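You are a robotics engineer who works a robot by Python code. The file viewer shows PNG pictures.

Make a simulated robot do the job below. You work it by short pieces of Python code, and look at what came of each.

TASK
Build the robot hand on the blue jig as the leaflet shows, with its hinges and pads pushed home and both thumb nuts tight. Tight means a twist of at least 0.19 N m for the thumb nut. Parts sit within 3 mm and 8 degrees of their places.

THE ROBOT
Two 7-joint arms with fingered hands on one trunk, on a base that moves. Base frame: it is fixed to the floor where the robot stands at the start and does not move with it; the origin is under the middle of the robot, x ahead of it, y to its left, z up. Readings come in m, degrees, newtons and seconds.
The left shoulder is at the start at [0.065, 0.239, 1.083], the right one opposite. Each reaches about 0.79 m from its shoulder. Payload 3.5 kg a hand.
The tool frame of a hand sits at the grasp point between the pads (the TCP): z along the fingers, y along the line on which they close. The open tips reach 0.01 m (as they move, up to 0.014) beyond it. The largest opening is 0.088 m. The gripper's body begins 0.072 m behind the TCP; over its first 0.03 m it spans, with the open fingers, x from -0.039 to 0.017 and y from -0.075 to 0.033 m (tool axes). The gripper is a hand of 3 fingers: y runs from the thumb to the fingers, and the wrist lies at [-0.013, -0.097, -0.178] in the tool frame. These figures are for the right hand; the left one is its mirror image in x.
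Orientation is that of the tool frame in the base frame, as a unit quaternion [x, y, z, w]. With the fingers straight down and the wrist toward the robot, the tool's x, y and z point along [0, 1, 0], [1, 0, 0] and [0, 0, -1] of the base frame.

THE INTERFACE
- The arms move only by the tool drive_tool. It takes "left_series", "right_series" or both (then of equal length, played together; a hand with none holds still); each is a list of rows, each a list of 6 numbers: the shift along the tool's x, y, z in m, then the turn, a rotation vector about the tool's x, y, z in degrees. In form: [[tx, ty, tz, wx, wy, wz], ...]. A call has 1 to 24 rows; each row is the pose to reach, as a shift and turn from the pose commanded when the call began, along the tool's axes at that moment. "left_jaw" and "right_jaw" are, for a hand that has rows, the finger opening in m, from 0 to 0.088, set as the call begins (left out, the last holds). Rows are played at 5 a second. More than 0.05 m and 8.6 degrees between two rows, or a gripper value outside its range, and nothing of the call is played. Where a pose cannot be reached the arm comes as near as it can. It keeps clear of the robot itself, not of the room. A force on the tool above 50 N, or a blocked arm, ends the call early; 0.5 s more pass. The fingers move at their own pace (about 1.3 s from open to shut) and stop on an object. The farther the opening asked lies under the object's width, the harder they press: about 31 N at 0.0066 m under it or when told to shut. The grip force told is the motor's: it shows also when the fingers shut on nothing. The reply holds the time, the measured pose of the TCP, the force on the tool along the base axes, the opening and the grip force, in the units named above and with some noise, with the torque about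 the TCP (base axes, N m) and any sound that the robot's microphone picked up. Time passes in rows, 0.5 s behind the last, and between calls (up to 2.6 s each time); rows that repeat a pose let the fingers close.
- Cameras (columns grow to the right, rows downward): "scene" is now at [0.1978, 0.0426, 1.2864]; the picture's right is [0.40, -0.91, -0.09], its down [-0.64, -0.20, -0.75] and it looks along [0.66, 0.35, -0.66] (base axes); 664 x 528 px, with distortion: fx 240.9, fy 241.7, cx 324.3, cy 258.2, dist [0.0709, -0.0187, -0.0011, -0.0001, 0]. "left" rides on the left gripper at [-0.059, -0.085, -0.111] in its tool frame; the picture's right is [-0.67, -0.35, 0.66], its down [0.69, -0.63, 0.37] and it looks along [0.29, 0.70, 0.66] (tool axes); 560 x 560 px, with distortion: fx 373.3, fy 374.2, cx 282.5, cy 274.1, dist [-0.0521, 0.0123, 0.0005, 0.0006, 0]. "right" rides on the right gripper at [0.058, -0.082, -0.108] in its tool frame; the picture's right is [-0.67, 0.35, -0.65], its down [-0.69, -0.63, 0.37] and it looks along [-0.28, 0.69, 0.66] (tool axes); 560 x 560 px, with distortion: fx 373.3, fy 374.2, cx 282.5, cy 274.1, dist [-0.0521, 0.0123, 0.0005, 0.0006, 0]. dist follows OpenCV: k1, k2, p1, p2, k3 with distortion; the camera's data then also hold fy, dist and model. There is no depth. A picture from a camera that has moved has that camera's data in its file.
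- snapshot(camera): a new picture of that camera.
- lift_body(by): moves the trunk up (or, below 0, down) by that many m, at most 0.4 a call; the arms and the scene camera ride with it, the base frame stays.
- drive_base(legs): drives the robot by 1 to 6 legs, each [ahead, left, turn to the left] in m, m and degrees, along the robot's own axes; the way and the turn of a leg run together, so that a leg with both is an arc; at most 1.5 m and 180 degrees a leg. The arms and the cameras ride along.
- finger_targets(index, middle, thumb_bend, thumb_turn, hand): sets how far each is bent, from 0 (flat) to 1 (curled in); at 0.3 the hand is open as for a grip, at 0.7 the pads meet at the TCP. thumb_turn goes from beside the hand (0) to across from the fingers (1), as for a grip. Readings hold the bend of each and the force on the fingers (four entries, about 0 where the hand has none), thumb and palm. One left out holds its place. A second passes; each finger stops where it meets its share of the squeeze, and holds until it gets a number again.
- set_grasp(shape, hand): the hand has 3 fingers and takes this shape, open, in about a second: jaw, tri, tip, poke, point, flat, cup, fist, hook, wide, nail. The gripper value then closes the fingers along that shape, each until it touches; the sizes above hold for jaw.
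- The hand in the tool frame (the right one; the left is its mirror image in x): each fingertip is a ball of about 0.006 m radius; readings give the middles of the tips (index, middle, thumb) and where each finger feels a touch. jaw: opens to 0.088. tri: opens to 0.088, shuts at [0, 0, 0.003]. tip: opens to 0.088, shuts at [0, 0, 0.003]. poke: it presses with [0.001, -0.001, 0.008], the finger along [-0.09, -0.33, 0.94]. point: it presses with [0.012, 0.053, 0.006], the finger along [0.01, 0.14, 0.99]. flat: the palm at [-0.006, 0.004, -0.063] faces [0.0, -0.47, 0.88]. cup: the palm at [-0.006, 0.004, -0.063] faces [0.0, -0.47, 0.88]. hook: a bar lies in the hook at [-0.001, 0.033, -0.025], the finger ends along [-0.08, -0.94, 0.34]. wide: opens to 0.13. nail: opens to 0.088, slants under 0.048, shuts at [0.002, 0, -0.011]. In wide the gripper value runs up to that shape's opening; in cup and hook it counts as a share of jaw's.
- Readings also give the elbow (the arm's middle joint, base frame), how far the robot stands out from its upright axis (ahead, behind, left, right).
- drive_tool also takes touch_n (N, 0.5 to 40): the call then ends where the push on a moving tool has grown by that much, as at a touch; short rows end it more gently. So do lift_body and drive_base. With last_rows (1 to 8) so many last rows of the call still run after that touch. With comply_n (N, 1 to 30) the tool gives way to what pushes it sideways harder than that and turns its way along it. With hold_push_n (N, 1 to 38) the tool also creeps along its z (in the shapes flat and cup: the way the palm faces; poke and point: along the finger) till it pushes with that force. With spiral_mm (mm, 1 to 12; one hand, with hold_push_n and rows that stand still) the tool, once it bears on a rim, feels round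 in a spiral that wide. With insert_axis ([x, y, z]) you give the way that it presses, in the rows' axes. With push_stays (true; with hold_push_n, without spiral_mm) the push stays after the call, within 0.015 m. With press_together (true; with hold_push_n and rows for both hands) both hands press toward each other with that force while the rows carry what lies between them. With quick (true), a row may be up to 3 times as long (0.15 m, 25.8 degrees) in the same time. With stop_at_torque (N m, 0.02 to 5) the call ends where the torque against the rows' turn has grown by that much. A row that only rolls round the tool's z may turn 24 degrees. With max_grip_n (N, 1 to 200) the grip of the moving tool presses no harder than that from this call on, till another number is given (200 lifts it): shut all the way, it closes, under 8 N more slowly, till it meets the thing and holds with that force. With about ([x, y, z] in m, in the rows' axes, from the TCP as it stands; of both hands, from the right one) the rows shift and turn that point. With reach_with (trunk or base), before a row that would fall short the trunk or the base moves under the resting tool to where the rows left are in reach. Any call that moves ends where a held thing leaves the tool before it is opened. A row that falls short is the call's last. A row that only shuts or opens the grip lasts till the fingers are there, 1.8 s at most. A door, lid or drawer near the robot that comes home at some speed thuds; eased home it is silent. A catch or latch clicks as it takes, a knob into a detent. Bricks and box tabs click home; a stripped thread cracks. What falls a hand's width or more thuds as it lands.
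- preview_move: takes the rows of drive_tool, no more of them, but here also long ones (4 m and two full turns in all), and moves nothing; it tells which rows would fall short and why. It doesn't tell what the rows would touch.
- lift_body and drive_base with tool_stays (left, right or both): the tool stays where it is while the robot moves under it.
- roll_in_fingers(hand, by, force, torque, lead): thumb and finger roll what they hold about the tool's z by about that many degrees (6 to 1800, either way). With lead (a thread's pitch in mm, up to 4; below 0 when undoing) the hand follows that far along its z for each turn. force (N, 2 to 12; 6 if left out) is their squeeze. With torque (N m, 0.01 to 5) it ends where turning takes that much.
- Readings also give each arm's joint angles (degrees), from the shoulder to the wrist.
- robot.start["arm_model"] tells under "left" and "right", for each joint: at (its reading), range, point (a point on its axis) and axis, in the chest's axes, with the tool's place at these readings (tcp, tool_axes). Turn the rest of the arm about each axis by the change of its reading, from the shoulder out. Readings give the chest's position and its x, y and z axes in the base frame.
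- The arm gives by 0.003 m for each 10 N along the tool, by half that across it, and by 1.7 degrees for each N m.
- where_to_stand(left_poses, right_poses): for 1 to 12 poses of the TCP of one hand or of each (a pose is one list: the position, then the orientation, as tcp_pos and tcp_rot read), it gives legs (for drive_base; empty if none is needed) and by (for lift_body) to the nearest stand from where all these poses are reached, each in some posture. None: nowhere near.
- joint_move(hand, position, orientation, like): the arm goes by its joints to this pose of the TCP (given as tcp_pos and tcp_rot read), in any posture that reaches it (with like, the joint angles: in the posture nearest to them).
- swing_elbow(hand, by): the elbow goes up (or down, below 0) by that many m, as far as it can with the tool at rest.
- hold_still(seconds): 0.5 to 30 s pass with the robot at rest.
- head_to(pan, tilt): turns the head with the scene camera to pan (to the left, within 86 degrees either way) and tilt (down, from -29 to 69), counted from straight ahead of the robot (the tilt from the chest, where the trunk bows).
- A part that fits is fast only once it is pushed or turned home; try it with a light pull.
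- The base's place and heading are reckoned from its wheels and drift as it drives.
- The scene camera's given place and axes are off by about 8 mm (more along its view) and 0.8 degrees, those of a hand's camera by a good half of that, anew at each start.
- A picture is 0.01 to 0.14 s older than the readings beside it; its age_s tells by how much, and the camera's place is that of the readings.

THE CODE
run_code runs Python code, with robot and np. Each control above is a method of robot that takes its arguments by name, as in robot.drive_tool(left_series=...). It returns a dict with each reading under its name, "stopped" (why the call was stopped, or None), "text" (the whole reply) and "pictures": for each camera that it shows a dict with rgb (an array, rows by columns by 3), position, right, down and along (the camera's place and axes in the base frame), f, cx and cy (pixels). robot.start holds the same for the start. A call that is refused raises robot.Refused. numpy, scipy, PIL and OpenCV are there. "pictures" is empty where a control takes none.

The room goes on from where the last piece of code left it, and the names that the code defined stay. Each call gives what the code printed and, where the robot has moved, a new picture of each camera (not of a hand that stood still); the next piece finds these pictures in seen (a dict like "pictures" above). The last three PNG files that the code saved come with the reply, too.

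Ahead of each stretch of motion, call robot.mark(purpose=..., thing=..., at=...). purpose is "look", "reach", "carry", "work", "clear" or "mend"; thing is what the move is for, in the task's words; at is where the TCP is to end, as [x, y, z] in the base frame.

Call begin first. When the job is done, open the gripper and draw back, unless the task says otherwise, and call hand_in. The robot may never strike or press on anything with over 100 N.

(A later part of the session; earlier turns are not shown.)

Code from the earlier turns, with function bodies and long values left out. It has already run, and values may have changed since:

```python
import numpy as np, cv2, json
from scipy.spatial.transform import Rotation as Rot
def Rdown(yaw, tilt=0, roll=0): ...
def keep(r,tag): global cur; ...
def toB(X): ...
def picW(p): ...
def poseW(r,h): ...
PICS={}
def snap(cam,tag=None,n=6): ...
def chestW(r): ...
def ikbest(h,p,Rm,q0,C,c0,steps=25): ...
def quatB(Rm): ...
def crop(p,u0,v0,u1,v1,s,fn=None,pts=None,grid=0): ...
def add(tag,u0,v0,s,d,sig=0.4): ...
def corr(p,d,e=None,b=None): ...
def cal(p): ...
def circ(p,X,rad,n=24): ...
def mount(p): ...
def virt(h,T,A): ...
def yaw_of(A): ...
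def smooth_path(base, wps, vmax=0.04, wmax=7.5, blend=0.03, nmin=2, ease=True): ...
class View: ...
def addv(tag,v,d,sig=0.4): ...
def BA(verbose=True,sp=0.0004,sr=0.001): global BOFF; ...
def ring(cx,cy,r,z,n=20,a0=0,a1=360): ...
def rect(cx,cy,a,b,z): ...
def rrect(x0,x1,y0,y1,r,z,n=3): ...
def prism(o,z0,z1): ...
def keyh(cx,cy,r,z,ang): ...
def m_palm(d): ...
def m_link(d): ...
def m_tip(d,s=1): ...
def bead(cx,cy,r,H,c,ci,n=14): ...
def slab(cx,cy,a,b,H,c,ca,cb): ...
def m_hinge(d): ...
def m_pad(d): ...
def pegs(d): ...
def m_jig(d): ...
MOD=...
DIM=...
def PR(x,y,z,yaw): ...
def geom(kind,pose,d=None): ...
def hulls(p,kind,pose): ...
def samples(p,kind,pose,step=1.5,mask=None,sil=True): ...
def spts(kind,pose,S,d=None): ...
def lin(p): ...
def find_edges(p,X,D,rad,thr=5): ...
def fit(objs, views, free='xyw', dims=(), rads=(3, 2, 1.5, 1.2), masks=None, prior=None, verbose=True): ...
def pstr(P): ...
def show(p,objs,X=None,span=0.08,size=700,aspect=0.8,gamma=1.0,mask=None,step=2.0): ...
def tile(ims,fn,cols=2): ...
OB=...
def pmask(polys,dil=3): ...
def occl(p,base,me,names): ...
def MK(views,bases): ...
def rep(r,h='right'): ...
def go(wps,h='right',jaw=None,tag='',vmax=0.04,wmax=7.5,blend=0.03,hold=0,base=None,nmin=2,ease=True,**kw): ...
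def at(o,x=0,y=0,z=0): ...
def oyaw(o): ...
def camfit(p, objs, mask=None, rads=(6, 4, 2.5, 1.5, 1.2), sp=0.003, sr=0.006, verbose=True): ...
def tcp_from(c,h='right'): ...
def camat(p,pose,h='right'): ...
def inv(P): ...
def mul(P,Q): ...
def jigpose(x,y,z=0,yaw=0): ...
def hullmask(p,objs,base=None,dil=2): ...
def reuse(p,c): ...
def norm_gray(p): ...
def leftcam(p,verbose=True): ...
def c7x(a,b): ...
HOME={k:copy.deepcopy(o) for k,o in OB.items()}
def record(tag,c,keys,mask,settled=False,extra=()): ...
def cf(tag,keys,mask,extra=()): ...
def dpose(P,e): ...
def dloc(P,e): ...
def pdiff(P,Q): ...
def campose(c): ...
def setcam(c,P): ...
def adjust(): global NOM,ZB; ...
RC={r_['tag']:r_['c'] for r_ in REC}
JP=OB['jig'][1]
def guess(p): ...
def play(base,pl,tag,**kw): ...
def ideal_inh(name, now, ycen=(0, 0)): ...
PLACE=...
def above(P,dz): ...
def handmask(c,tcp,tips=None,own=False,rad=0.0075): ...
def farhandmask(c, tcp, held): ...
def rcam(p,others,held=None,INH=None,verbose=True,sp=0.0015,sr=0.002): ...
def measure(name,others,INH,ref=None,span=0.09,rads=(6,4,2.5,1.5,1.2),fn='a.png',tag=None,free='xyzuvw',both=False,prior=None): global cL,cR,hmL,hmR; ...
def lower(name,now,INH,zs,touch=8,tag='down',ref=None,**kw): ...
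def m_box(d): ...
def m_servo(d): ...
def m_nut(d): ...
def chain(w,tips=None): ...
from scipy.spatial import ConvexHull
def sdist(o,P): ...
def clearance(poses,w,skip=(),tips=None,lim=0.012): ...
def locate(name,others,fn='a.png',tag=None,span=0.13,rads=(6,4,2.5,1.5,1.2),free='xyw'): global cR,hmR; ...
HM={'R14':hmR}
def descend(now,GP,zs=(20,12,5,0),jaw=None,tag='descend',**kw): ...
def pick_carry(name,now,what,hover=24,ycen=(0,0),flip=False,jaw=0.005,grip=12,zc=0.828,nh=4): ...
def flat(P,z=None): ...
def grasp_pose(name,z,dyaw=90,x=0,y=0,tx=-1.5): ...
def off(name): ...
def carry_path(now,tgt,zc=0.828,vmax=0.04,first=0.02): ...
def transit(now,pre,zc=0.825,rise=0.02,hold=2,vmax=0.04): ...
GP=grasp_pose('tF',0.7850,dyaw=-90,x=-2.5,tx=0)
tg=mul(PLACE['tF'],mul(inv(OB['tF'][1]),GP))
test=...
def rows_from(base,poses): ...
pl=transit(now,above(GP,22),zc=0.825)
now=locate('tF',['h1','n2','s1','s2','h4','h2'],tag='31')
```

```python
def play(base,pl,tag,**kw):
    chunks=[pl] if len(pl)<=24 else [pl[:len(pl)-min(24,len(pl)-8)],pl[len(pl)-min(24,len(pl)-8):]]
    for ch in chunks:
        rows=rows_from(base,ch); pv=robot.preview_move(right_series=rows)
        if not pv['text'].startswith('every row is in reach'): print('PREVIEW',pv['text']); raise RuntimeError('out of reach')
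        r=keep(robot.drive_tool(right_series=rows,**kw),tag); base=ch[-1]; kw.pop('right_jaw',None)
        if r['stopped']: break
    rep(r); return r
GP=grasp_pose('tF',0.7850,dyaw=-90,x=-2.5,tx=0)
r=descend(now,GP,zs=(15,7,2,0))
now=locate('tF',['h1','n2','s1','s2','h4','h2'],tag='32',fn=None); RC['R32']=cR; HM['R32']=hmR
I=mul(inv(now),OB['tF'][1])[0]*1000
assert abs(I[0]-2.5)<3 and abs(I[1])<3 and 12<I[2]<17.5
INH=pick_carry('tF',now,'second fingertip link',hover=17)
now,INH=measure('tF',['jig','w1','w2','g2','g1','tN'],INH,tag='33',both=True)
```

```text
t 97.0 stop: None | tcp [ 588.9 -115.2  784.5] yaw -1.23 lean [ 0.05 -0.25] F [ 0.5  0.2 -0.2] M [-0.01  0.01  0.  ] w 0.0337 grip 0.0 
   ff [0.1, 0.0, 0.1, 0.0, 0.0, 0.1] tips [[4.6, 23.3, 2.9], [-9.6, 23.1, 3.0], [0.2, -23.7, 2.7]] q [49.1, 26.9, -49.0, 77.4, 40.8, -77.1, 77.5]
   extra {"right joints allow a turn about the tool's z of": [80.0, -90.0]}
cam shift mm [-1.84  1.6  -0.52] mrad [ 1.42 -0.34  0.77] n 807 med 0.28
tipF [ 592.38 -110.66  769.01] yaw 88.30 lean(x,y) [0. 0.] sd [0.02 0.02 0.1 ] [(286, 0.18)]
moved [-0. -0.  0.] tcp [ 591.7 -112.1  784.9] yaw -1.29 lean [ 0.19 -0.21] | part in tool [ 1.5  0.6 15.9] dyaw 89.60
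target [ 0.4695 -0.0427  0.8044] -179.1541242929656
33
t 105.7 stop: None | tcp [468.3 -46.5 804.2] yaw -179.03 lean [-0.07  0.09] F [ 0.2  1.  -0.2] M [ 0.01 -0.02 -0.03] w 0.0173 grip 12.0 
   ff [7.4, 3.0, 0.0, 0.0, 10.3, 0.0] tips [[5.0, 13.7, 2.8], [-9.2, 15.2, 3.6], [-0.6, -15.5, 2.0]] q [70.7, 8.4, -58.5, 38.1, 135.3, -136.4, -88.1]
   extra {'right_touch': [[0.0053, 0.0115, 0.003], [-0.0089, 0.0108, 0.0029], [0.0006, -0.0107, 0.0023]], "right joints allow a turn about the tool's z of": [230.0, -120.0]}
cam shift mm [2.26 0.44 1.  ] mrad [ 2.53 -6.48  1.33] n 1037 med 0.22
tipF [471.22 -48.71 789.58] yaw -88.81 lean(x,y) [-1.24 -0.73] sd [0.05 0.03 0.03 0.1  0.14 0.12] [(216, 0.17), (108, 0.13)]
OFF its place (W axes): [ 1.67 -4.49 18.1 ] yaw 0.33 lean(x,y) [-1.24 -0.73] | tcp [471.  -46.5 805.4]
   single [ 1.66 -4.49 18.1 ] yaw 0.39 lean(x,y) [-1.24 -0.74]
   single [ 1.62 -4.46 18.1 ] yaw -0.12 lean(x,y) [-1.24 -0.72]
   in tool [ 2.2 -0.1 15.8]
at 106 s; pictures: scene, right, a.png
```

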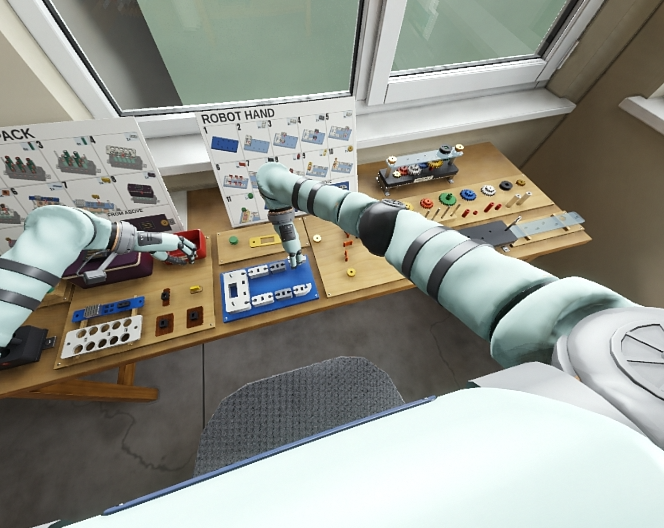

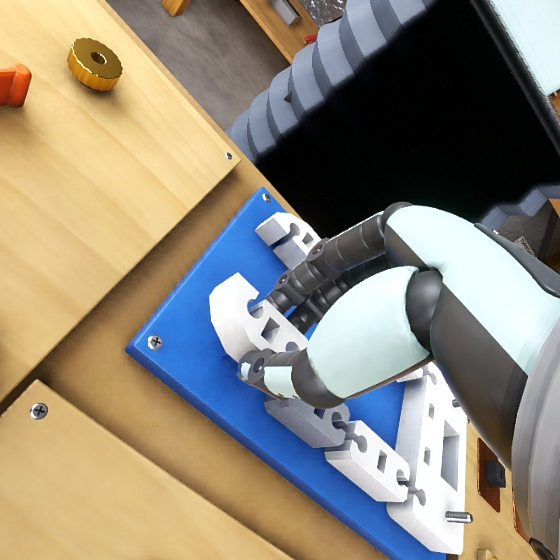

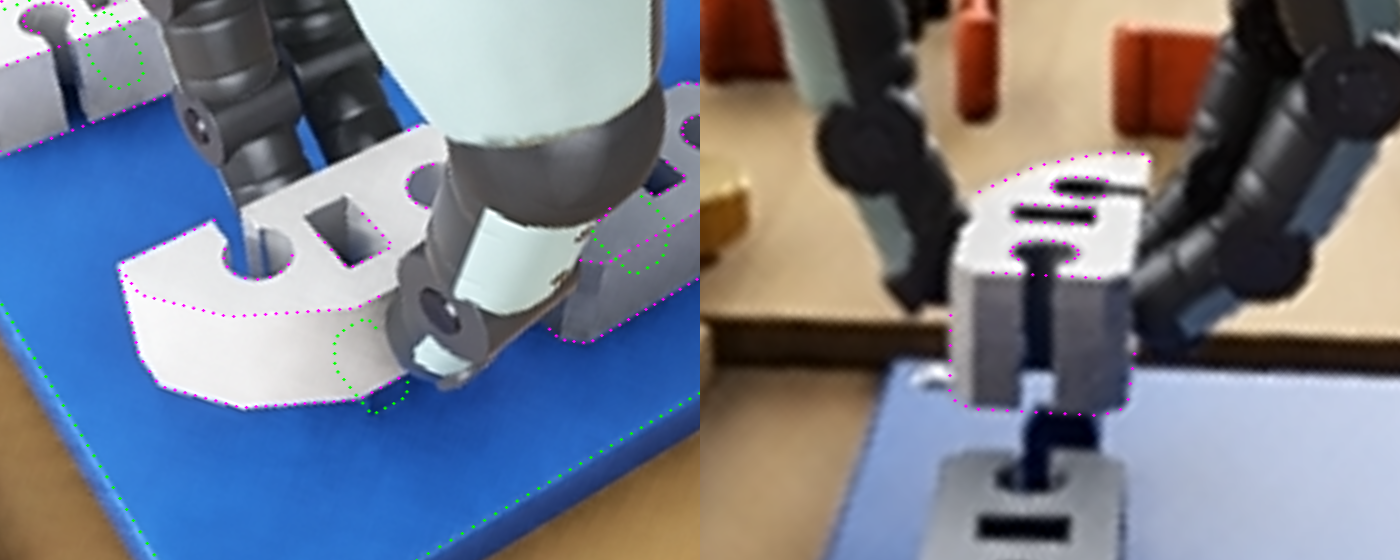

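```python
r=play(now,[mul(above(PLACE['tF'],z),inv(INH)) for z in(17.5,15.5,14)],'align tF')
oth=['jig','w1','w2','g2','g1','tN']
now,INH=measure('tF',oth,INH,tag='34',fn=None)
assert np.linalg.norm(off('tF')[:2])<2.5
r,last=lower('tF',now,INH,[12,9.5,7,4.5,2,0.3,-0.5])
now,INH=measure('tF',oth,INH,tag='35')
```

```text
t 106.7 stop: None | tcp [468.6 -41.9 800.7] yaw -179.68 lean [-1.29 -0.59] F [ 0.1  0.1 -0.1] M [-0.01 -0.01 -0.03] w 0.0173 grip 12.4 
   ff [7.3, 3.0, 0.0, 0.1, 10.2, 0.0] tips [[5.0, 13.7, 2.8], [-9.2, 15.2, 3.6], [-0.6, -15.5, 2.0]] q [72.1, 4.8, -58.3, 30.7, 134.9, -136.9, -90.4]
   extra {'right_touch': [[0.004, 0.0112, 0.0032], [-0.009, 0.0108, 0.0034], [-0.0002, -0.0111, 0.0022]], "right joints allow a turn about the tool's z of": [230.0, -120.0]}
cam shift mm [0.84 0.99 2.11] mrad [ -0.42 -13.06  -3.46] n 1025 med 0.37
tipF [469.4  -44.05 785.11] yaw -89.47 lean(x,y) [-0.31  0.38] sd [0.06 0.03 0.04 0.11 0.16 0.15] [(217, 0.17), (106, 0.24)]
OFF its place (W axes): [-0.16  0.17 13.63] yaw -0.31 lean(x,y) [-0.31  0.38] | tcp [469.5 -41.6 801. ]
   in tool [ 2.2 -0.1 15.9]
t 109.0 stop: None | tcp [468.1 -42.1 787.8] yaw -179.36 lean [-1.66 -0.31] F [ 0.7 -0.2  0.1] M [-0.02  0.    0.  ] w 0.017 grip 11.6 
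   ff [7.4, 3.0, 0.0, 0.1, 10.6, 0.1] tips [[5.0, 13.7, 2.8], [-9.2, 15.2, 3.6], [-0.6, -15.5, 2.0]] q [72.7, 1.5, -57.8, 23.1, 131.4, -134.5, -97.0]
   extra {'right_touch': [[0.0048, 0.0108, 0.0028], [-0.009, 0.0113, 0.0035], [-0.0007, -0.0116, 0.0026]], "right joints allow a turn about the tool's z of": [230.0, -110.0]}
cam shift mm [ 1.25  0.45 -0.44] mrad [ 0.96 -5.93 -3.99] n 1032 med 0.31
tipF [468.92 -43.88 771.64] yaw -89.25 lean(x,y) [ 0.5  -0.25] sd [0.07 0.04 0.04 0.13 0.17 0.16] [(219, 0.19), (104, 0.18)]
OFF its place (W axes): [-0.63  0.34  0.16] yaw -0.10 lean(x,y) [ 0.5  -0.25] | tcp [468.5 -41.  786.4]
   in tool [ 2.8 -0.8 14.7]
at 109 s; pictures: scene, right, a.png
```

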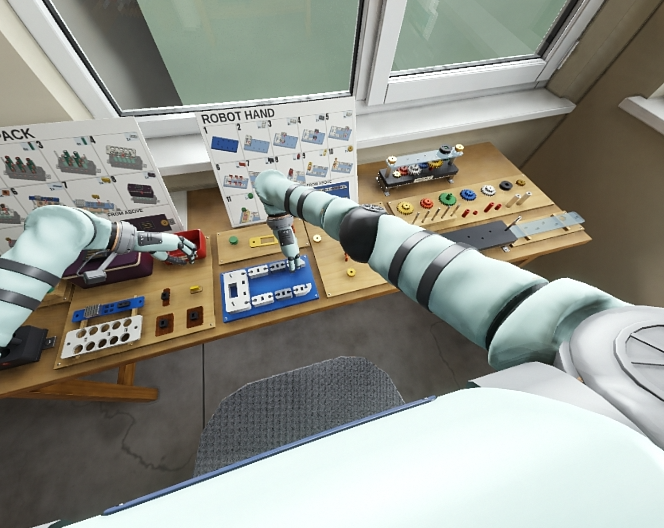

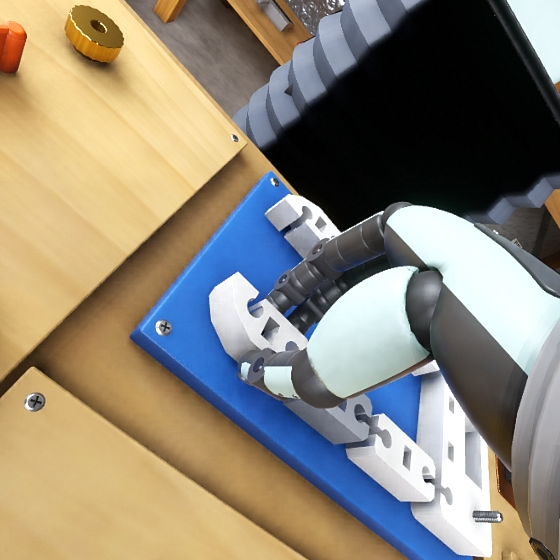

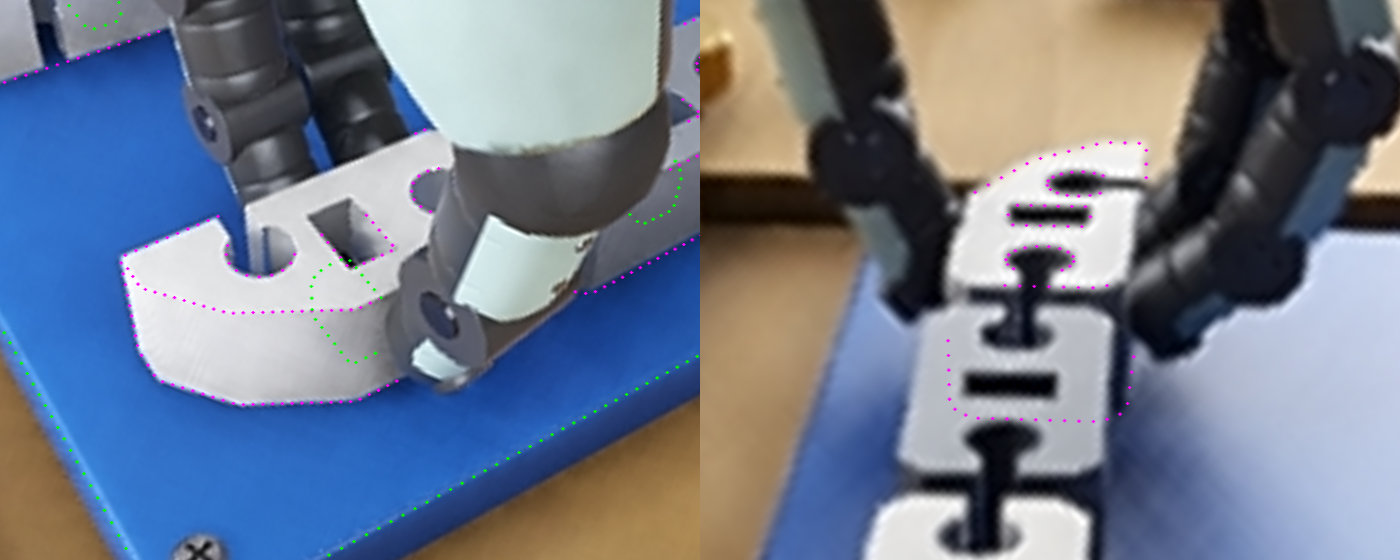

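```python
OB['tF'][1]=flat(above((PLACE['tF'][0]+[-0.0002,0.0002,0],OB['tF'][1][1]),0),JP[0][2])
tg=['R14','R15','R18','R19','R23','R24','R31','R32']
gone={'R14':['w2','g1','g2','tN','tF'],'R15':['w2','g1','g2','tN','tF'],'R18':['g1','g2','tN','tF'],'R19':['g1','g2','tN','tF'],'R23':['g1','tN','tF'],'R24':['g1','tN','tF'],'R31':['tF'],'R32':['tF']}
def mk_for(t):
    c=RC[t]; base=HM[t]
    def f(o):
        d0=np.linalg.norm(o[1][0]-c['position']); oc=[q for q in [HOME[k] for k in gone[t]]+[q for k,q in OB.items() if q[0] in('hinge','pad','servo','nut','strip')] if q is not o and np.linalg.norm(q[1][0]-c['position'])<d0]
        return hullmask(c,oc,base,1)
    return f
VV=[RC[t] for t in tg]; MM=[mk_for(t) for t in tg]
def m_hinge(d): return [bead(s*d['d']/2,0,d['r'],d['H'],d['c'],d['ci']) for s in(1,-1)]+[np.vstack([rect(0,0,d['d'],d['tt'],d['H']-d['wh']),rect(0,0,d['d'],d['t'],d['H']-d['c']),rect(0,0,d['d'],d['t'],d['c']),rect(0,0,d['d'],d['tt'],d['wh'])])],[]
MOD['hinge']=m_hinge; DIM['hinge'].update(tt=1.2,wh=0.0,H=20,d=22,r=4,ci=1.4)
hs=[OB['h%d'%i] for i in range(1,7)]
fit(hs,VV,'xyw',[('hinge',k) for k in DIM['hinge']],masks=MM,rads=(2.5,1.5,1.2))
fit([OB['p1']],VV,'xyw',[('pad',k) for k in DIM['pad']],masks=MM,rads=(2.5,1.5,1.2))
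tile([show(RC['R15'],[OB['h3']],span=0.045,size=600,step=2.5),show(RC['R24'],[OB['h6']],span=0.045,size=600,step=2.5),show(RC['R19'],[OB['h4']],span=0.045,size=600,step=2.5),show(RC['R15'],[OB['p1']],span=0.05,size=600,gamma=0.6,step=2.5),show(RC['R5'],[OB['p1']],span=0.05,size=600,gamma=0.6,step=2.5),View(RC['R22'] if 'R22' in RC else guess(PICS['R22']),jigpose(12,42,18)[0],0.045,600,0.8).im],'a.png',3)
```

```text
hinge [596.98 -62.53 769.01] yaw 3.32 lean(x,y) [0. 0.] sd [0.02 0.01 0.06] [(59, 0.15), (61, 0.11), (79, 0.12), (84, 0.1), (93, 0.18), (101, 0.2), (114, 0.11), (124, 0.14)]
hinge [ 617.11 -323.49  769.01] yaw -74.30 lean(x,y) [0. 0.] sd [0.02 0.02 0.12] [(122, 0.14), (125, 0.15), (50, 0.2), (43, 0.19)]
hinge [ 530.56 -297.56  769.01] yaw -3.18 lean(x,y) [0. 0.] sd [0.02 0.01 0.11] [(147, 0.22), (168, 0.15)]
hinge [ 540.25 -220.42  769.01] yaw 5.20 lean(x,y) [0. 0.] sd [0.01 0.01 0.06] [(121, 0.14), (132, 0.16), (121, 0.17), (132, 0.17), (16, 0.33), (61, 0.19), (49, 0.16)]
hinge [ 501.02 -211.32  769.01] yaw -83.86 lean(x,y) [0. 0.] sd [0.01 0.01 0.04] [(110, 0.11), (120, 0.11), (153, 0.24), (178, 0.21), (163, 0.32), (187, 0.27)]
hinge [ 460.59 -193.23  769.01] yaw -13.11 lean(x,y) [0. 0.] sd [0.01 0.01 0.06] [(140, 0.35), (127, 0.3), (125, 0.18), (147, 0.19), (145, 0.2), (155, 0.16)]
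{'hinge.d': 22.02, 'hinge.r': 3.99, 'hinge.H': 19.95, 'hinge.c': 1.83, 'hinge.ci': 1.12, 'hinge.t': 3.31, 'hinge.tt': 1.94, 'hinge.wh': 0.15}
pad [ 520.07 -247.71  769.01] yaw -150.25 lean(x,y) [0. 0.] sd [0.03 0.03 0.12] [(152, 0.2), (169, 0.18), (103, 0.12), (81, 0.18)]
{'pad.r': 4.02, 'pad.H': 20.55, 'pad.c': 2.1, 'pad.ci': 1.67, 'pad.y0': 8.88, 'pad.t': 5.4, 'pad.l': 26.94, 'pad.cx': 0.2}
at 109 s; pictures: a.png
```

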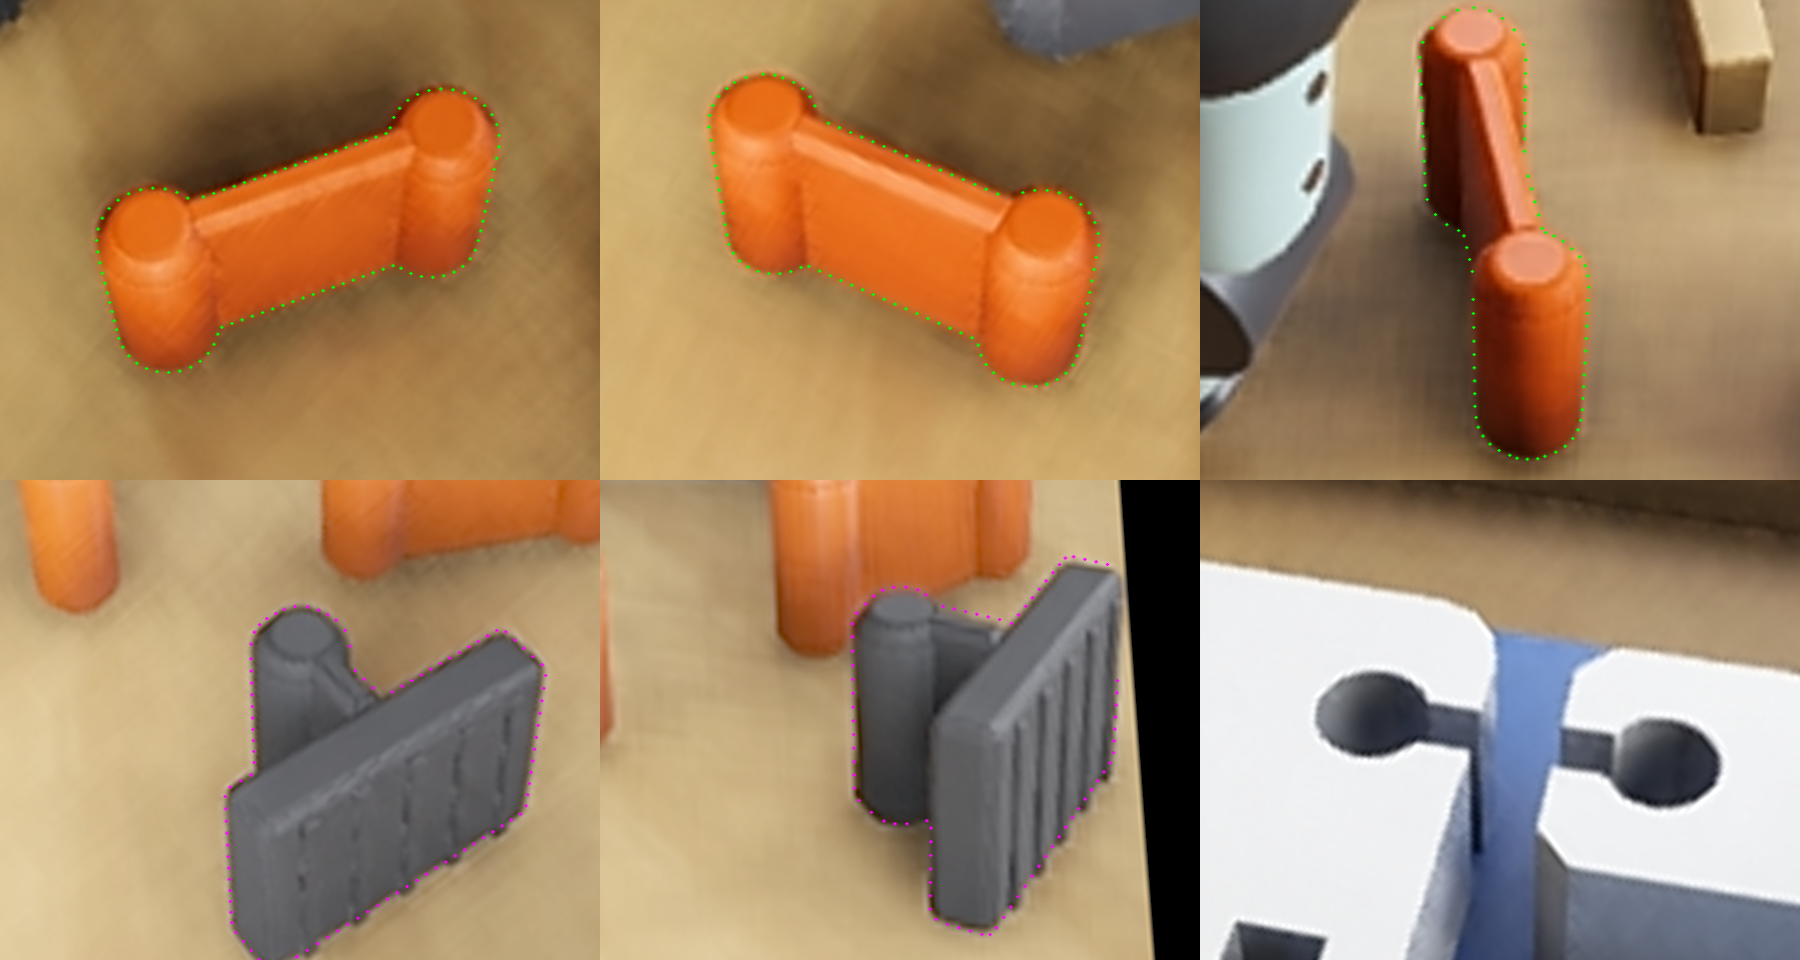

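```python
DIM['hinge'].update(d=22,r=4.0,H=20,c=2.2,ci=1.25,t=3.2,tt=1.7,wh=0.1)
def hgrasp(name,z=0.7872,dyaw=90): return grasp_pose(name,z,dyaw=dyaw,tx=-2.0)
GP=hgrasp('h6')
print(yaw_of(GP[1]),clearance([GP,above(GP,10),above(GP,25)],0.020),clearance([above(GP,20)],0.032))
pl=transit(now,above(GP,21),zc=0.826); print(len(pl),clearance(pl[3:],0.032))
robot.mark(purpose='reach',thing='hinge',at=list(toB(GP[0])))
r=play(now,pl,'to h6',right_jaw=0.032)
now=locate('h6',['n1','n2','h5','h4','h1','p1','tN','tF','jig'],tag='36',span=0.1); RC['R36']=cR; HM['R36']=hmR
```

```text
76.89217137700844 {'h6': 6.2} {}
20 {}
t 114.9 stop: None | tcp [ 457.6 -193.1  808. ] yaw 77.23 lean [-0.36 -0.04] F [-0.4 -0.2 -0.6] M [ 0.02 -0.03  0.01] w 0.0308 grip 0.0 
   ff [0.1, 0.1, 0.1, 0.0, 0.0, 0.0] tips [[6.3, 22.5, 2.7], [-10.0, 22.3, 3.4], [0.1, -22.3, 1.3]] q [35.8, 52.2, -40.4, 95.5, 103.9, -69.7, -27.7]
   extra {"right joints allow a turn about the tool's z of": [160.0, -210.0]}
cam shift mm [-1.08 -0.22 -0.04] mrad [-0.82 -5.9  -2.76] n 1143 med 0.27
hinge [ 460.46 -193.26  769.01] yaw -12.39 lean(x,y) [0. 0.] sd [0.04 0.03 0.22] [(85, 0.09)]
moved [-0.1 -0.   0. ] tcp [ 458.6 -191.   807.8] yaw 77.14 lean [ 0.08 -0.16] | part in tool [-2.3 -1.7 38.8] dyaw -89.53
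at 115 s; pictures: scene, right, a.png
```

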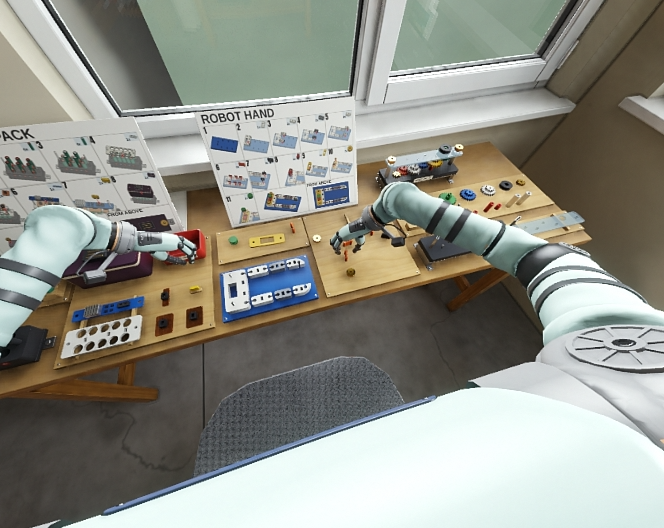

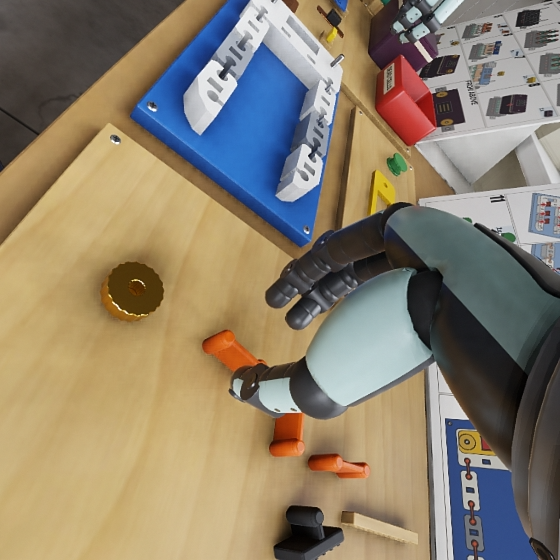

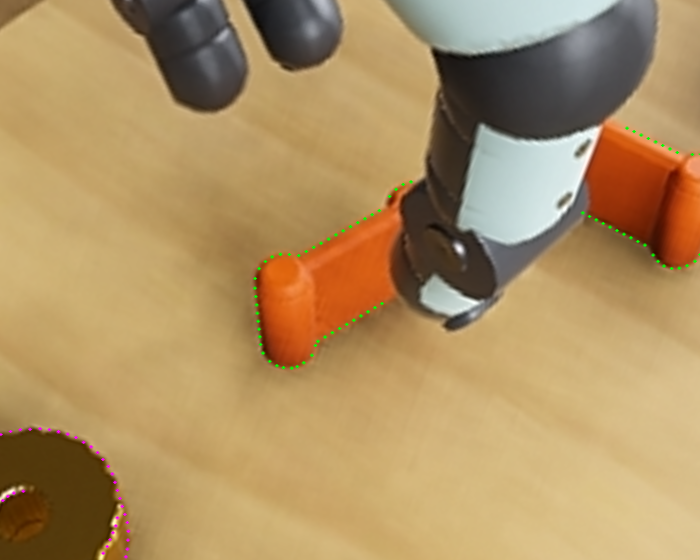

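```python
OB['h6'][1]=PR(*OB['h6'][1][0],-12.9)
def hgrasp(name,z=0.7870,dyaw=90):
    A=Rdown(oyaw(OB[name])+dyaw); return (np.r_[at(OB[name])[:2],z]+A[:,0]*0.002+A[:,1]*0.001,A)
GP=hgrasp('h6')
r=descend(now,GP,zs=(14,7,2,0),jaw=0.019)
now=locate('h6',['n1','n2','h5','h4','h1','p1','tN','tF','jig'],tag='37',span=0.07,free='xy')
print('to go',((GP[0]-now[0])*1000).round(1))
```

```text
t 116.1 stop: None | tcp [ 456.7 -192.7  787.9] yaw 77.23 lean [-0.36 -0.04] F [-0.1  0.4  0.1] M [-0.01  0.03 -0.03] w 0.018 grip 0.1 
   ff [0.0, 0.1, 0.1, 0.0, 0.0, 0.0] tips [[5.2, 14.3, 3.4], [-10.2, 15.1, 2.7], [-0.5, -13.6, 1.9]] q [34.6, 50.3, -40.8, 92.8, 102.5, -68.3, -30.6]
   extra {"right joints allow a turn about the tool's z of": [150.0, -210.0]}
cam shift mm [-0.39  1.01  0.51] mrad [-2.03 -5.11 -1.08] n 1153 med 0.28
hinge [ 460.43 -193.38  769.01] yaw -12.90 lean(x,y) [0. 0.] sd [0.04 0.03] [(64, 0.12)]
moved [-0.  -0.1  0. ] tcp [ 458.3 -190.8  787.6] yaw 77.13 lean [-0.01 -0.22] | part in tool [-2.7 -1.9 18.6] dyaw -90.03
to go [ 0.5 -1.  -0.6]
at 116 s; pictures: scene, right, a.png
```

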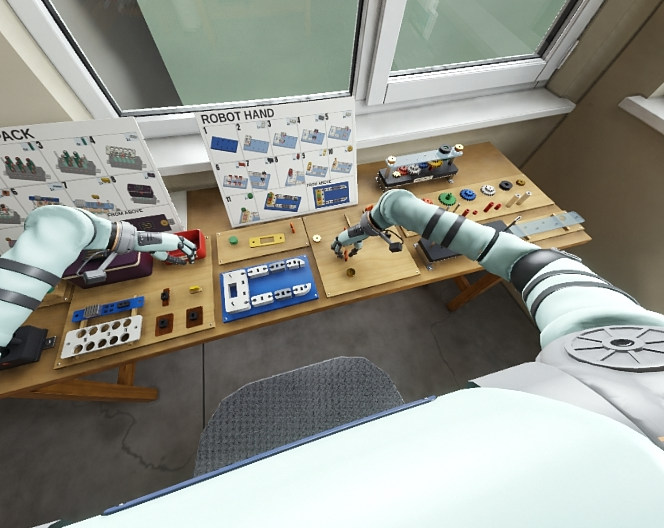

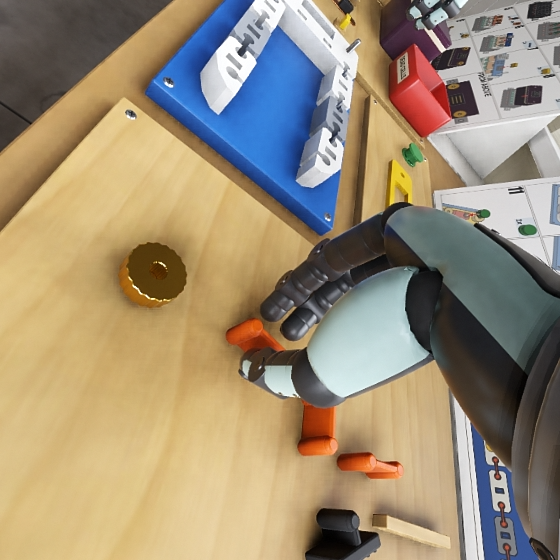

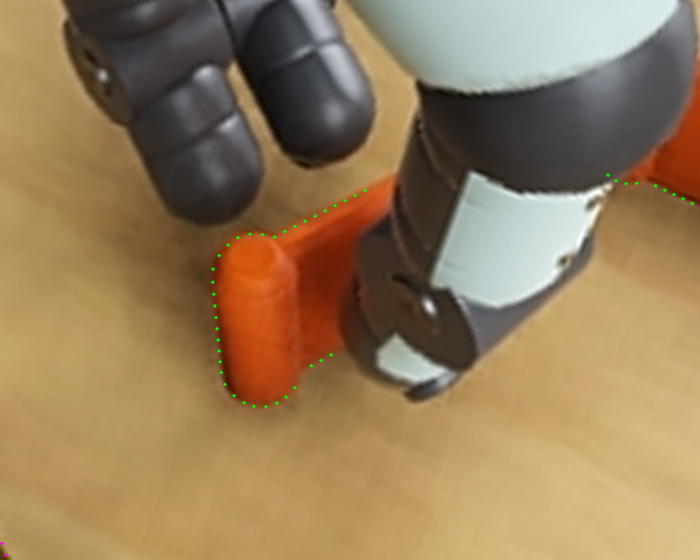

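```python
G2=(GP[0]+[0,0,-0.0003],GP[1])
r=play(now,[G2]*4,'grip h6',right_jaw=0.0,max_grip_n=7.5)
pR=snap('right','R38'); pL=snap('left','L38')
cR,hmR=rcam(pR,['n1','n2','h5','h4','h1','p1','tN','tF','jig']); now=tcp_from(cR); cL=leftcam(pL); hmL=handmask(cL,now,rad=0.0065)
o=OB['h6']; fit([o],[cR,cL],'xyzuvw',masks=[hmR,hmL],rads=(5,3,2,1.5,1.2))
INH=mul(inv(now),o[1]); print(INH[0]*1000,INH[1])
tile([show(cR,[o],span=0.06,size=700,mask=hmR,step=3),show(cL,[o],span=0.08,size=700,mask=hmL)],'a.png')
```

```text
t 117.4 stop: None | tcp [ 458.4 -193.2  789. ] yaw 76.77 lean [-0.28  0.3 ] F [ 1.  -0.7 -0.4] M [-0.02  0.03  0.03] w 0.0009 grip 5.3 
   ff [3.9, 2.7, 0.0, 0.0, 6.4, 0.1] tips [[4.4, 4.4, 2.7], [-8.9, 6.6, 4.2], [0.6, -6.7, 2.2]] q [34.1, 50.4, -40.4, 92.9, 102.6, -67.7, -30.9]
   extra {'left_mean force': [-0.14, -0.08, 0.09], 'right_mean force': [0.07, -0.02, 0.44], 'right_touch': [[0.0078, 0.002, 0.0031], [-0.0106, 0.0014, 0.0041], [0.0017, -0.0037, 0.003]], "right joints allow a turn about the tool's z of": [150.0, -210.0]}
cam shift mm [ 0.8   1.52 -0.2 ] mrad [-2.5  -5.55 -1.44] n 1154 med 0.30
left cam shift [-0.05  0.13  0.33 -0.14  1.37 -0.88] n 141 med 0.09
hinge [ 458.98 -194.65  769.41] yaw -10.21 lean(x,y) [3.72 0.41] sd [0.11 0.09 0.12 0.97 0.74 0.36] [(47, 0.12), (29, 0.13)]
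[-1.5142 -2.9177 17.5594] [[-0.9965  0.0564 -0.0619]
 [ 0.0548  0.9981  0.0267]
 [ 0.0633  0.0232 -0.9977]]
at 117 s; pictures: scene, right, a.png
```

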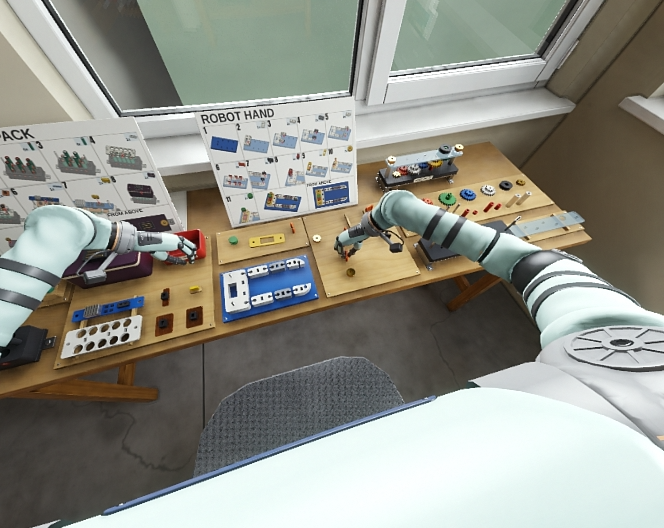

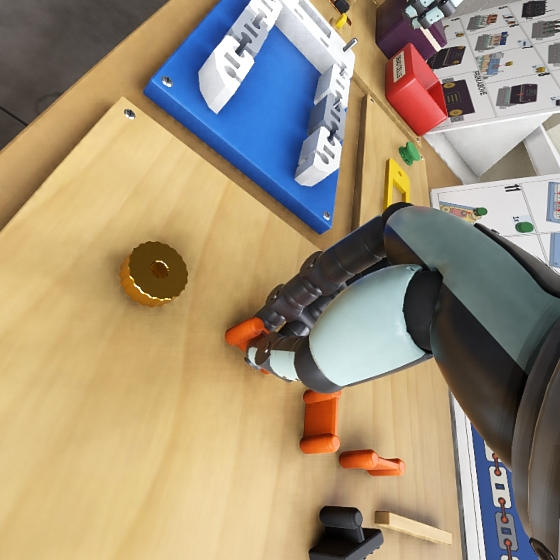

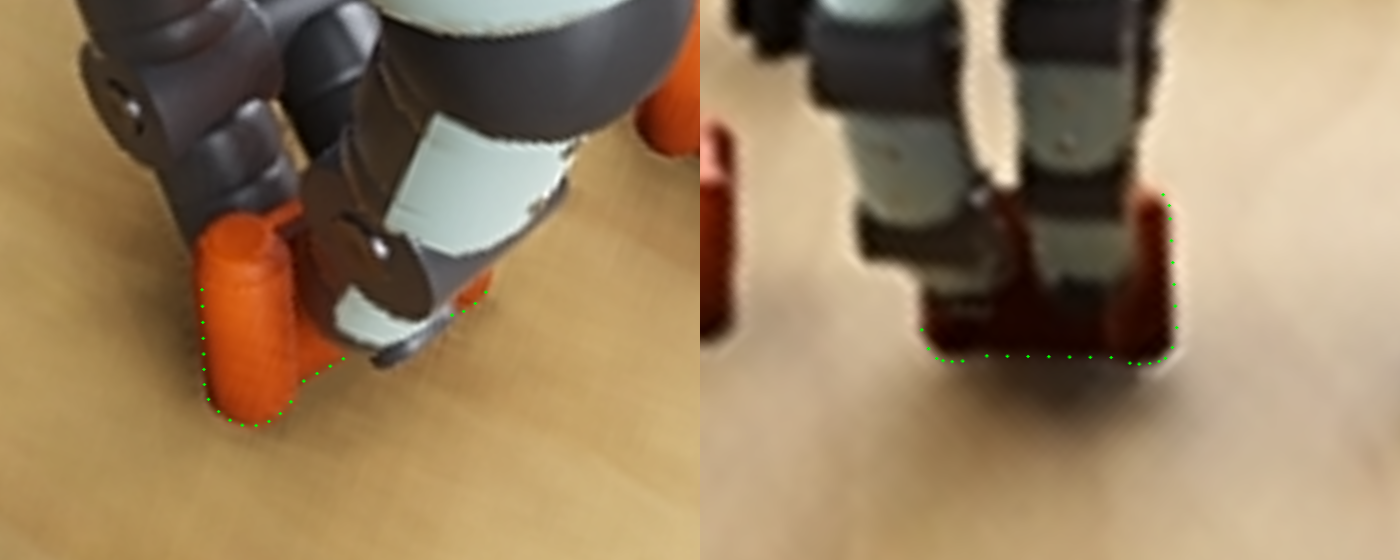

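```python
def m_hinge(d): return [bead(s*d['d']/2,0,d['r'],d['H'],d['c'],d['ci']) for s in(1,-1)]+[np.vstack([rect(0,0,d['d'],d['tt'],d['H']-d['wh']),rect(0,0,d['d'],d['t'],d['H']-d['c']),rect(0,0,d['d'],d['t'],d['c']),rect(0,0,d['d'],d['tt'],d['wh'])])],[]
_samples0=samples
def samples(p,kind,pose,step=1.5,mask=None,sil=True):
    S=_samples0(p,kind,pose,step,mask,sil)
    if len(S[0])==0 or ('occ' not in p and 'solids' not in p): return S
    X,_=spts(kind,pose,S); C=p['position']; D=C-X; Ln=np.linalg.norm(D,axis=1); D/=Ln[:,None]; ok=np.ones(len(X),bool)
    if 'occ' in p:
        Q,Rr=p['occ']; t=np.einsum('ijk,ik->ij',Q[None]-X[:,None],D); d=np.linalg.norm(Q[None]-X[:,None]-t[...,None]*D[:,None],axis=2)
        ok&=~((t>0.0005)&(d<Rr[None])).any(1)
    for k2,P2,E in p.get('solids',[]):
        if k2==kind and np.linalg.norm(P2[0]-pose[0])<0.008: continue
        a=X@E[:,:3].T+E[:,3]-(0.0004 if kind!='jig' else -0.0002); b=D@E[:,:3].T
        with np.errstate(divide='ignore',invalid='ignore'):
            tt=-a/b; t0=np.where(b<0,tt,-9).max(1); t1=np.where(b>0,tt,9).min(1)
        ok&=~((t1>np.maximum(t0,0.0002)))
    return tuple(s[ok] for s in S)
def dress(c,tcp,own,skip=(),hand=True):
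    c=dict(c); T,A=tcp; tips=np.array(cur['right_fingertips']); w=tips[0,1]-tips[2,1]-0.013
    P,Rr=chain(max(w,0),tips); P2=(P[:-1]+P[1:])/2; ok=np.linalg.norm(P[1:]-P[:-1],axis=1)<0.012; P=np.vstack([P,P2[ok]]); Rr=np.r_[Rr,Rr[:-1][ok]]
    if own: k=P[:,2]>-0.055; P=P[k]; Rr=Rr[k]
    if hand: c['occ']=(P@A.T+T,Rr+0.0006)
    c['solids']=[(o[0],o[1],ConvexHull(v,qhull_options='QJ').equations) for k,o in OB.items() if k not in skip and o[0]!='jig' for v in geom(o[0],o[1])[0]]
    return c
HBM=pmask([[(560,262),(470,214),(400,200),(335,228),(322,240),(330,308),(306,340),(300,380),(312,406),(335,409),(345,403),(433,362),(445,395),(510,470),(520,560),(560,560)]],1)
def m_jig(d):
    P=[np.vstack([rect(x,y,d['a'],d['b'],0),rect(x,y,d['a'],d['b'],d['h']-d['c']),rect(x,y,d['a']-2*d['ci'],d['b']-2*d['ci'],d['h'])]) for x,y in pegs(d)[:1]]
    return P,[rect((d['e0']+d['e1'])/2,0,d['e1']-d['e0'],d['w'],0)]
MOD['jig']=m_jig
def rcam(p,others,held=None,INH=None,verbose=True,sp=0.0015,sr=0.002):
    c=guess(p)
    if held is not None: held[1]=mul(tcp_from(c),INH)
    hm=handmask(c,tcp_from(c),own=True)
    c=camfit(dress(c,tcp_from(c),True),[OB[k] for k in others],hm,rads=(5,3,2,1.5,1.2),sp=sp,sr=sr,verbose=verbose)
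    return c,hm
def measure(name,others,INH,ref=None,span=0.07,rads=(6,4,2.5,1.5,1.2),fn='a.png',tag=None,free='xyzuvw',prior=None,refit=(),gamma=1.0,step=3):
    global cR,cL,hmR
    pR=snap('right',tag and 'R'+tag,10); pL=snap('left',tag and 'L'+tag,10); o=OB[name]
    cR,hmR=rcam(pR,others,o,INH); cL=leftcam(pL,False); now=tcp_from(cR); o[1]=mul(now,INH)
    cR=dress(cR,now,True); cL=dress(cL,now,False)
    if refit:
        for k in refit: fit([OB[k]],[cR,cL],'xyw',masks=[hmR,None],rads=(2,1.5,1.2),verbose=False); print('   ',k,pstr(mul(inv(JP),OB[k][1])))
    cR=dress(cR,now,True,skip=[name]); cL=dress(cL,now,False,skip=[name])
    fit([o],[cR,cL],free,masks=[HBM,None],rads=rads,verbose=False,prior=prior)
    fit([o],[cR,cL],free,masks=[HBM,None],rads=(1.5,1.2),prior=prior)
    if name in SLOT: PLACE[name]=slotpose(name)
    ref=ref or PLACE[name]
    print('OFF its place (W axes):',pstr((o[1][0]-ref[0],o[1][1]@ref[1].T)),'| tcp',(now[0]*1000).round(1))
    if fn: tile([show(cR,[o]+[OB[k] for k in others if k!='jig'],span=span,size=700,mask=HBM,step=step,gamma=gamma),show(cL,[o]+[OB[k] for k in refit],span=span,size=700,gamma=gamma)],fn)
    I=mul(inv(now),o[1]); print('   in tool',(I[0]*1000).round(1))
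    return now,I
def keyholes(k):
    o=OB[k]; d=DIM[o[0]]
    if k=='palm': return [at(o,1,42),at(o,1,-42)]
    if k[0]=='t': return [at(o,-14,0)]
    return [at(o,d['kx'],0),at(o,-d['kx'],0)]
JOINT={'F1':(12,42,'palm','w1'),'F2':(70,42,'w1','g2'),'F3':(118,42,'g2','tF'),'N1':(12,-42,'palm','w2'),'N2':(70,-42,'w2','g1'),'N3':(118,-42,'g1','tN')}
SLOT={}
def slotpose(name):
    x,y,a,b=JOINT[SLOT[name]]; c=jigpose(x,y)[0]
    pa,pb=[min(keyholes(k),key=lambda q:np.linalg.norm(q-c)) for k in(a,b)]; m=(pa+pb)/2; d=pb-pa
    return PR(m[0],m[1],JP[0][2],np.degrees(np.arctan2(d[1],d[0])))
SLOT['h6']='F1'; PLACE['h6']=slotpose('h6'); print(pstr(mul(inv(JP),PLACE['h6'])))
def carry(name,now,INH,what,hover,zc=0.835,pre=()):
    tgt=mul(above(PLACE[name],hover),inv(INH)); print('target',tgt[0],yaw_of(tgt[1]),np.degrees(tgt[1][:2,2]))
    robot.mark(purpose='carry',thing=what,at=list(toB(tgt[0]-[0,0,(hover-10)*1e-3])))
    return list(pre)+[above(now,4)]+carry_path(above(now,4),tgt,zc=zc)
ASM=['palm','w1','w2','g1','g2','tN','tF']
r=play(now,carry('h6',now,INH,'hinge',25),'carry h6')
now,INH=measure('h6',ASM,INH,tag='39',refit=['palm','w1'])
```

```text
[12.12 41.73  0.  ] yaw -1.38 lean(x,y) [0. 0.]
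target [0.47   0.0891 0.814 ] -3.678655508641426 [ 1.2964 -3.6373]
t 121.7 stop: None | tcp [467.5  88.2 814.6] yaw -3.06 lean [ 0.97 -3.57] F [-0.3  0.4  0. ] M [0.03 0.04 0.02] w 0.001 grip 7.3 
   ff [4.4, 2.4, 0.0, 0.0, 5.8, 0.0] tips [[5.2, 4.1, 2.5], [-8.9, 5.9, 3.1], [1.2, -6.5, 2.5]] q [49.5, -1.0, -56.1, 80.5, 35.0, -112.2, 106.4]
   extra {'right_touch': [[0.0058, 0.0008, 0.0032], [-0.0097, 0.0024, 0.0022], [0.0014, -0.0035, 0.0028]], "right joints allow a turn about the tool's z of": [20.0, -140.0]}
cam shift mm [1.86 1.2  0.39] mrad [-0.71  5.24  1.59] n 1839 med 0.20
    palm [ 0.   -0.14  0.  ] yaw -0.21 lean(x,y) [0. 0.]
    w1 [41.16 41.78  0.18] yaw 0.61 lean(x,y) [0. 0.]
hinge [467.61  86.79 796.15] yaw -95.43 lean(x,y) [3.87 3.  ] sd [0.06 0.07 0.09 0.27 0.26 0.27] [(66, 0.1), (44, 0.14)]
OFF its place (W axes): [ 0.26  0.19 24.67] yaw -5.78 lean(x,y) [3.87 3.  ] | tcp [470.5  89.3 813.6]
   in tool [-1.5 -3.  17.6]
at 122 s; pictures: scene, right, a.png
```

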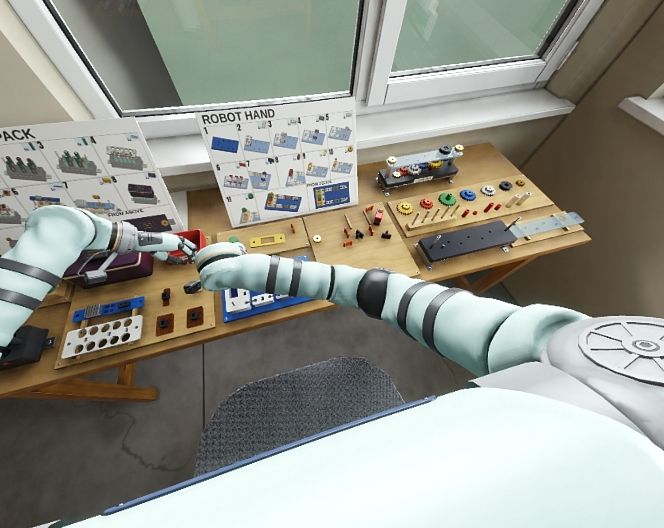

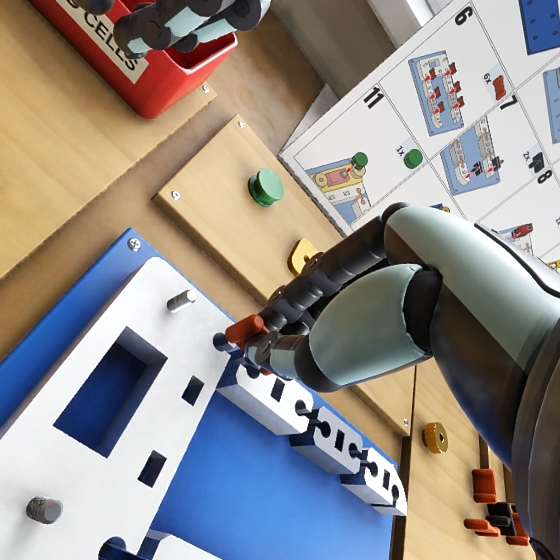

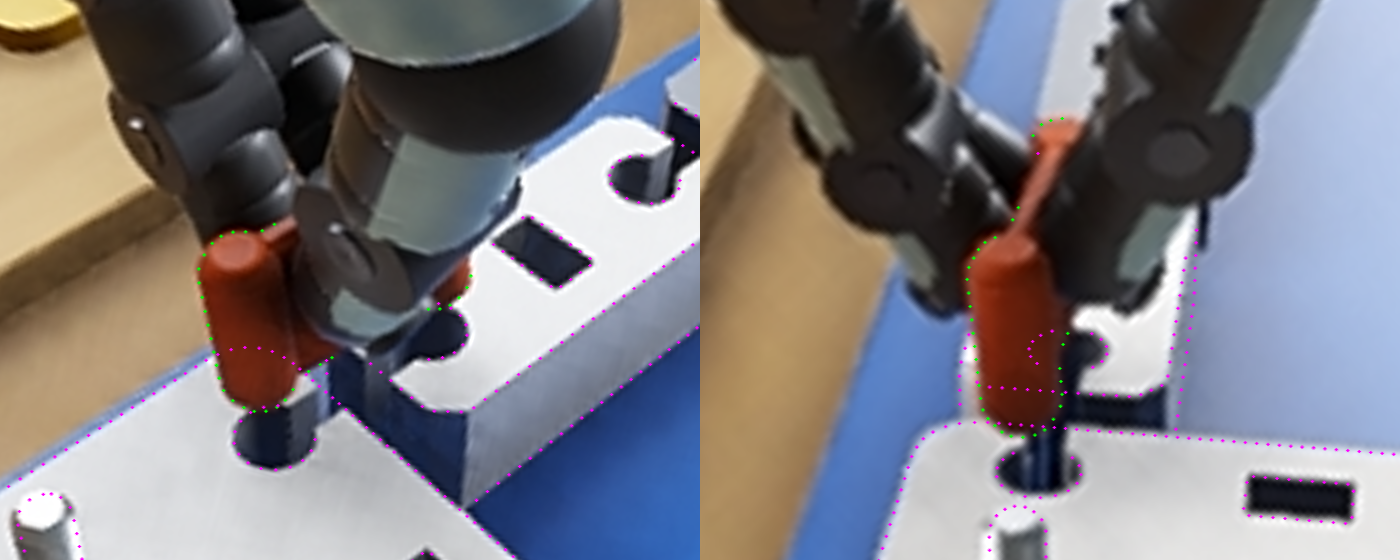

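```python
r=play(now,[mul(above(PLACE['h6'],z),inv(INH)) for z in(24,22,20.5)],'align h6')
now,INH=measure('h6',ASM,INH,tag='40',refit=['palm','w1'],rads=(3,2,1.5))
```

```text
t 122.7 stop: None | tcp [468.   85.9 810.5] yaw 2.05 lean [4.72 0.04] F [-0.5 -0.8  0.1] M [0.03 0.04 0.01] w 0.001 grip 7.9 
   ff [4.2, 2.4, 0.0, 0.0, 5.7, 0.0] tips [[5.2, 4.1, 2.5], [-8.9, 5.9, 3.1], [1.2, -6.5, 2.5]] q [48.5, 4.3, -60.2, 86.0, 31.4, -103.4, 103.8]
   extra {'right_touch': [[0.0053, 0.0007, 0.0036], [-0.01, 0.0018, 0.0032], [-0.0002, -0.0025, 0.003]], "right joints allow a turn about the tool's z of": [30.0, -150.0]}
cam shift mm [1.02 0.75 0.48] mrad [-2.58  2.72  0.86] n 1789 med 0.15
    palm [ 0.  -0.2  0. ] yaw -0.27 lean(x,y) [0. 0.]
    w1 [41.2  41.73  0.18] yaw 0.54 lean(x,y) [0. 0.]
hinge [468.02  85.9  791.33] yaw -90.31 lean(x,y) [-0.27 -0.62] sd [0.07 0.06 0.09 0.26 0.29 0.27] [(68, 0.12), (44, 0.2)]
OFF its place (W axes): [ 0.72 -0.65 19.85] yaw -0.56 lean(x,y) [-0.27 -0.62] | tcp [469.4  87.6 809.2]
   in tool [-1.5 -2.9 17.8]
at 123 s; pictures: scene, right, a.png
```

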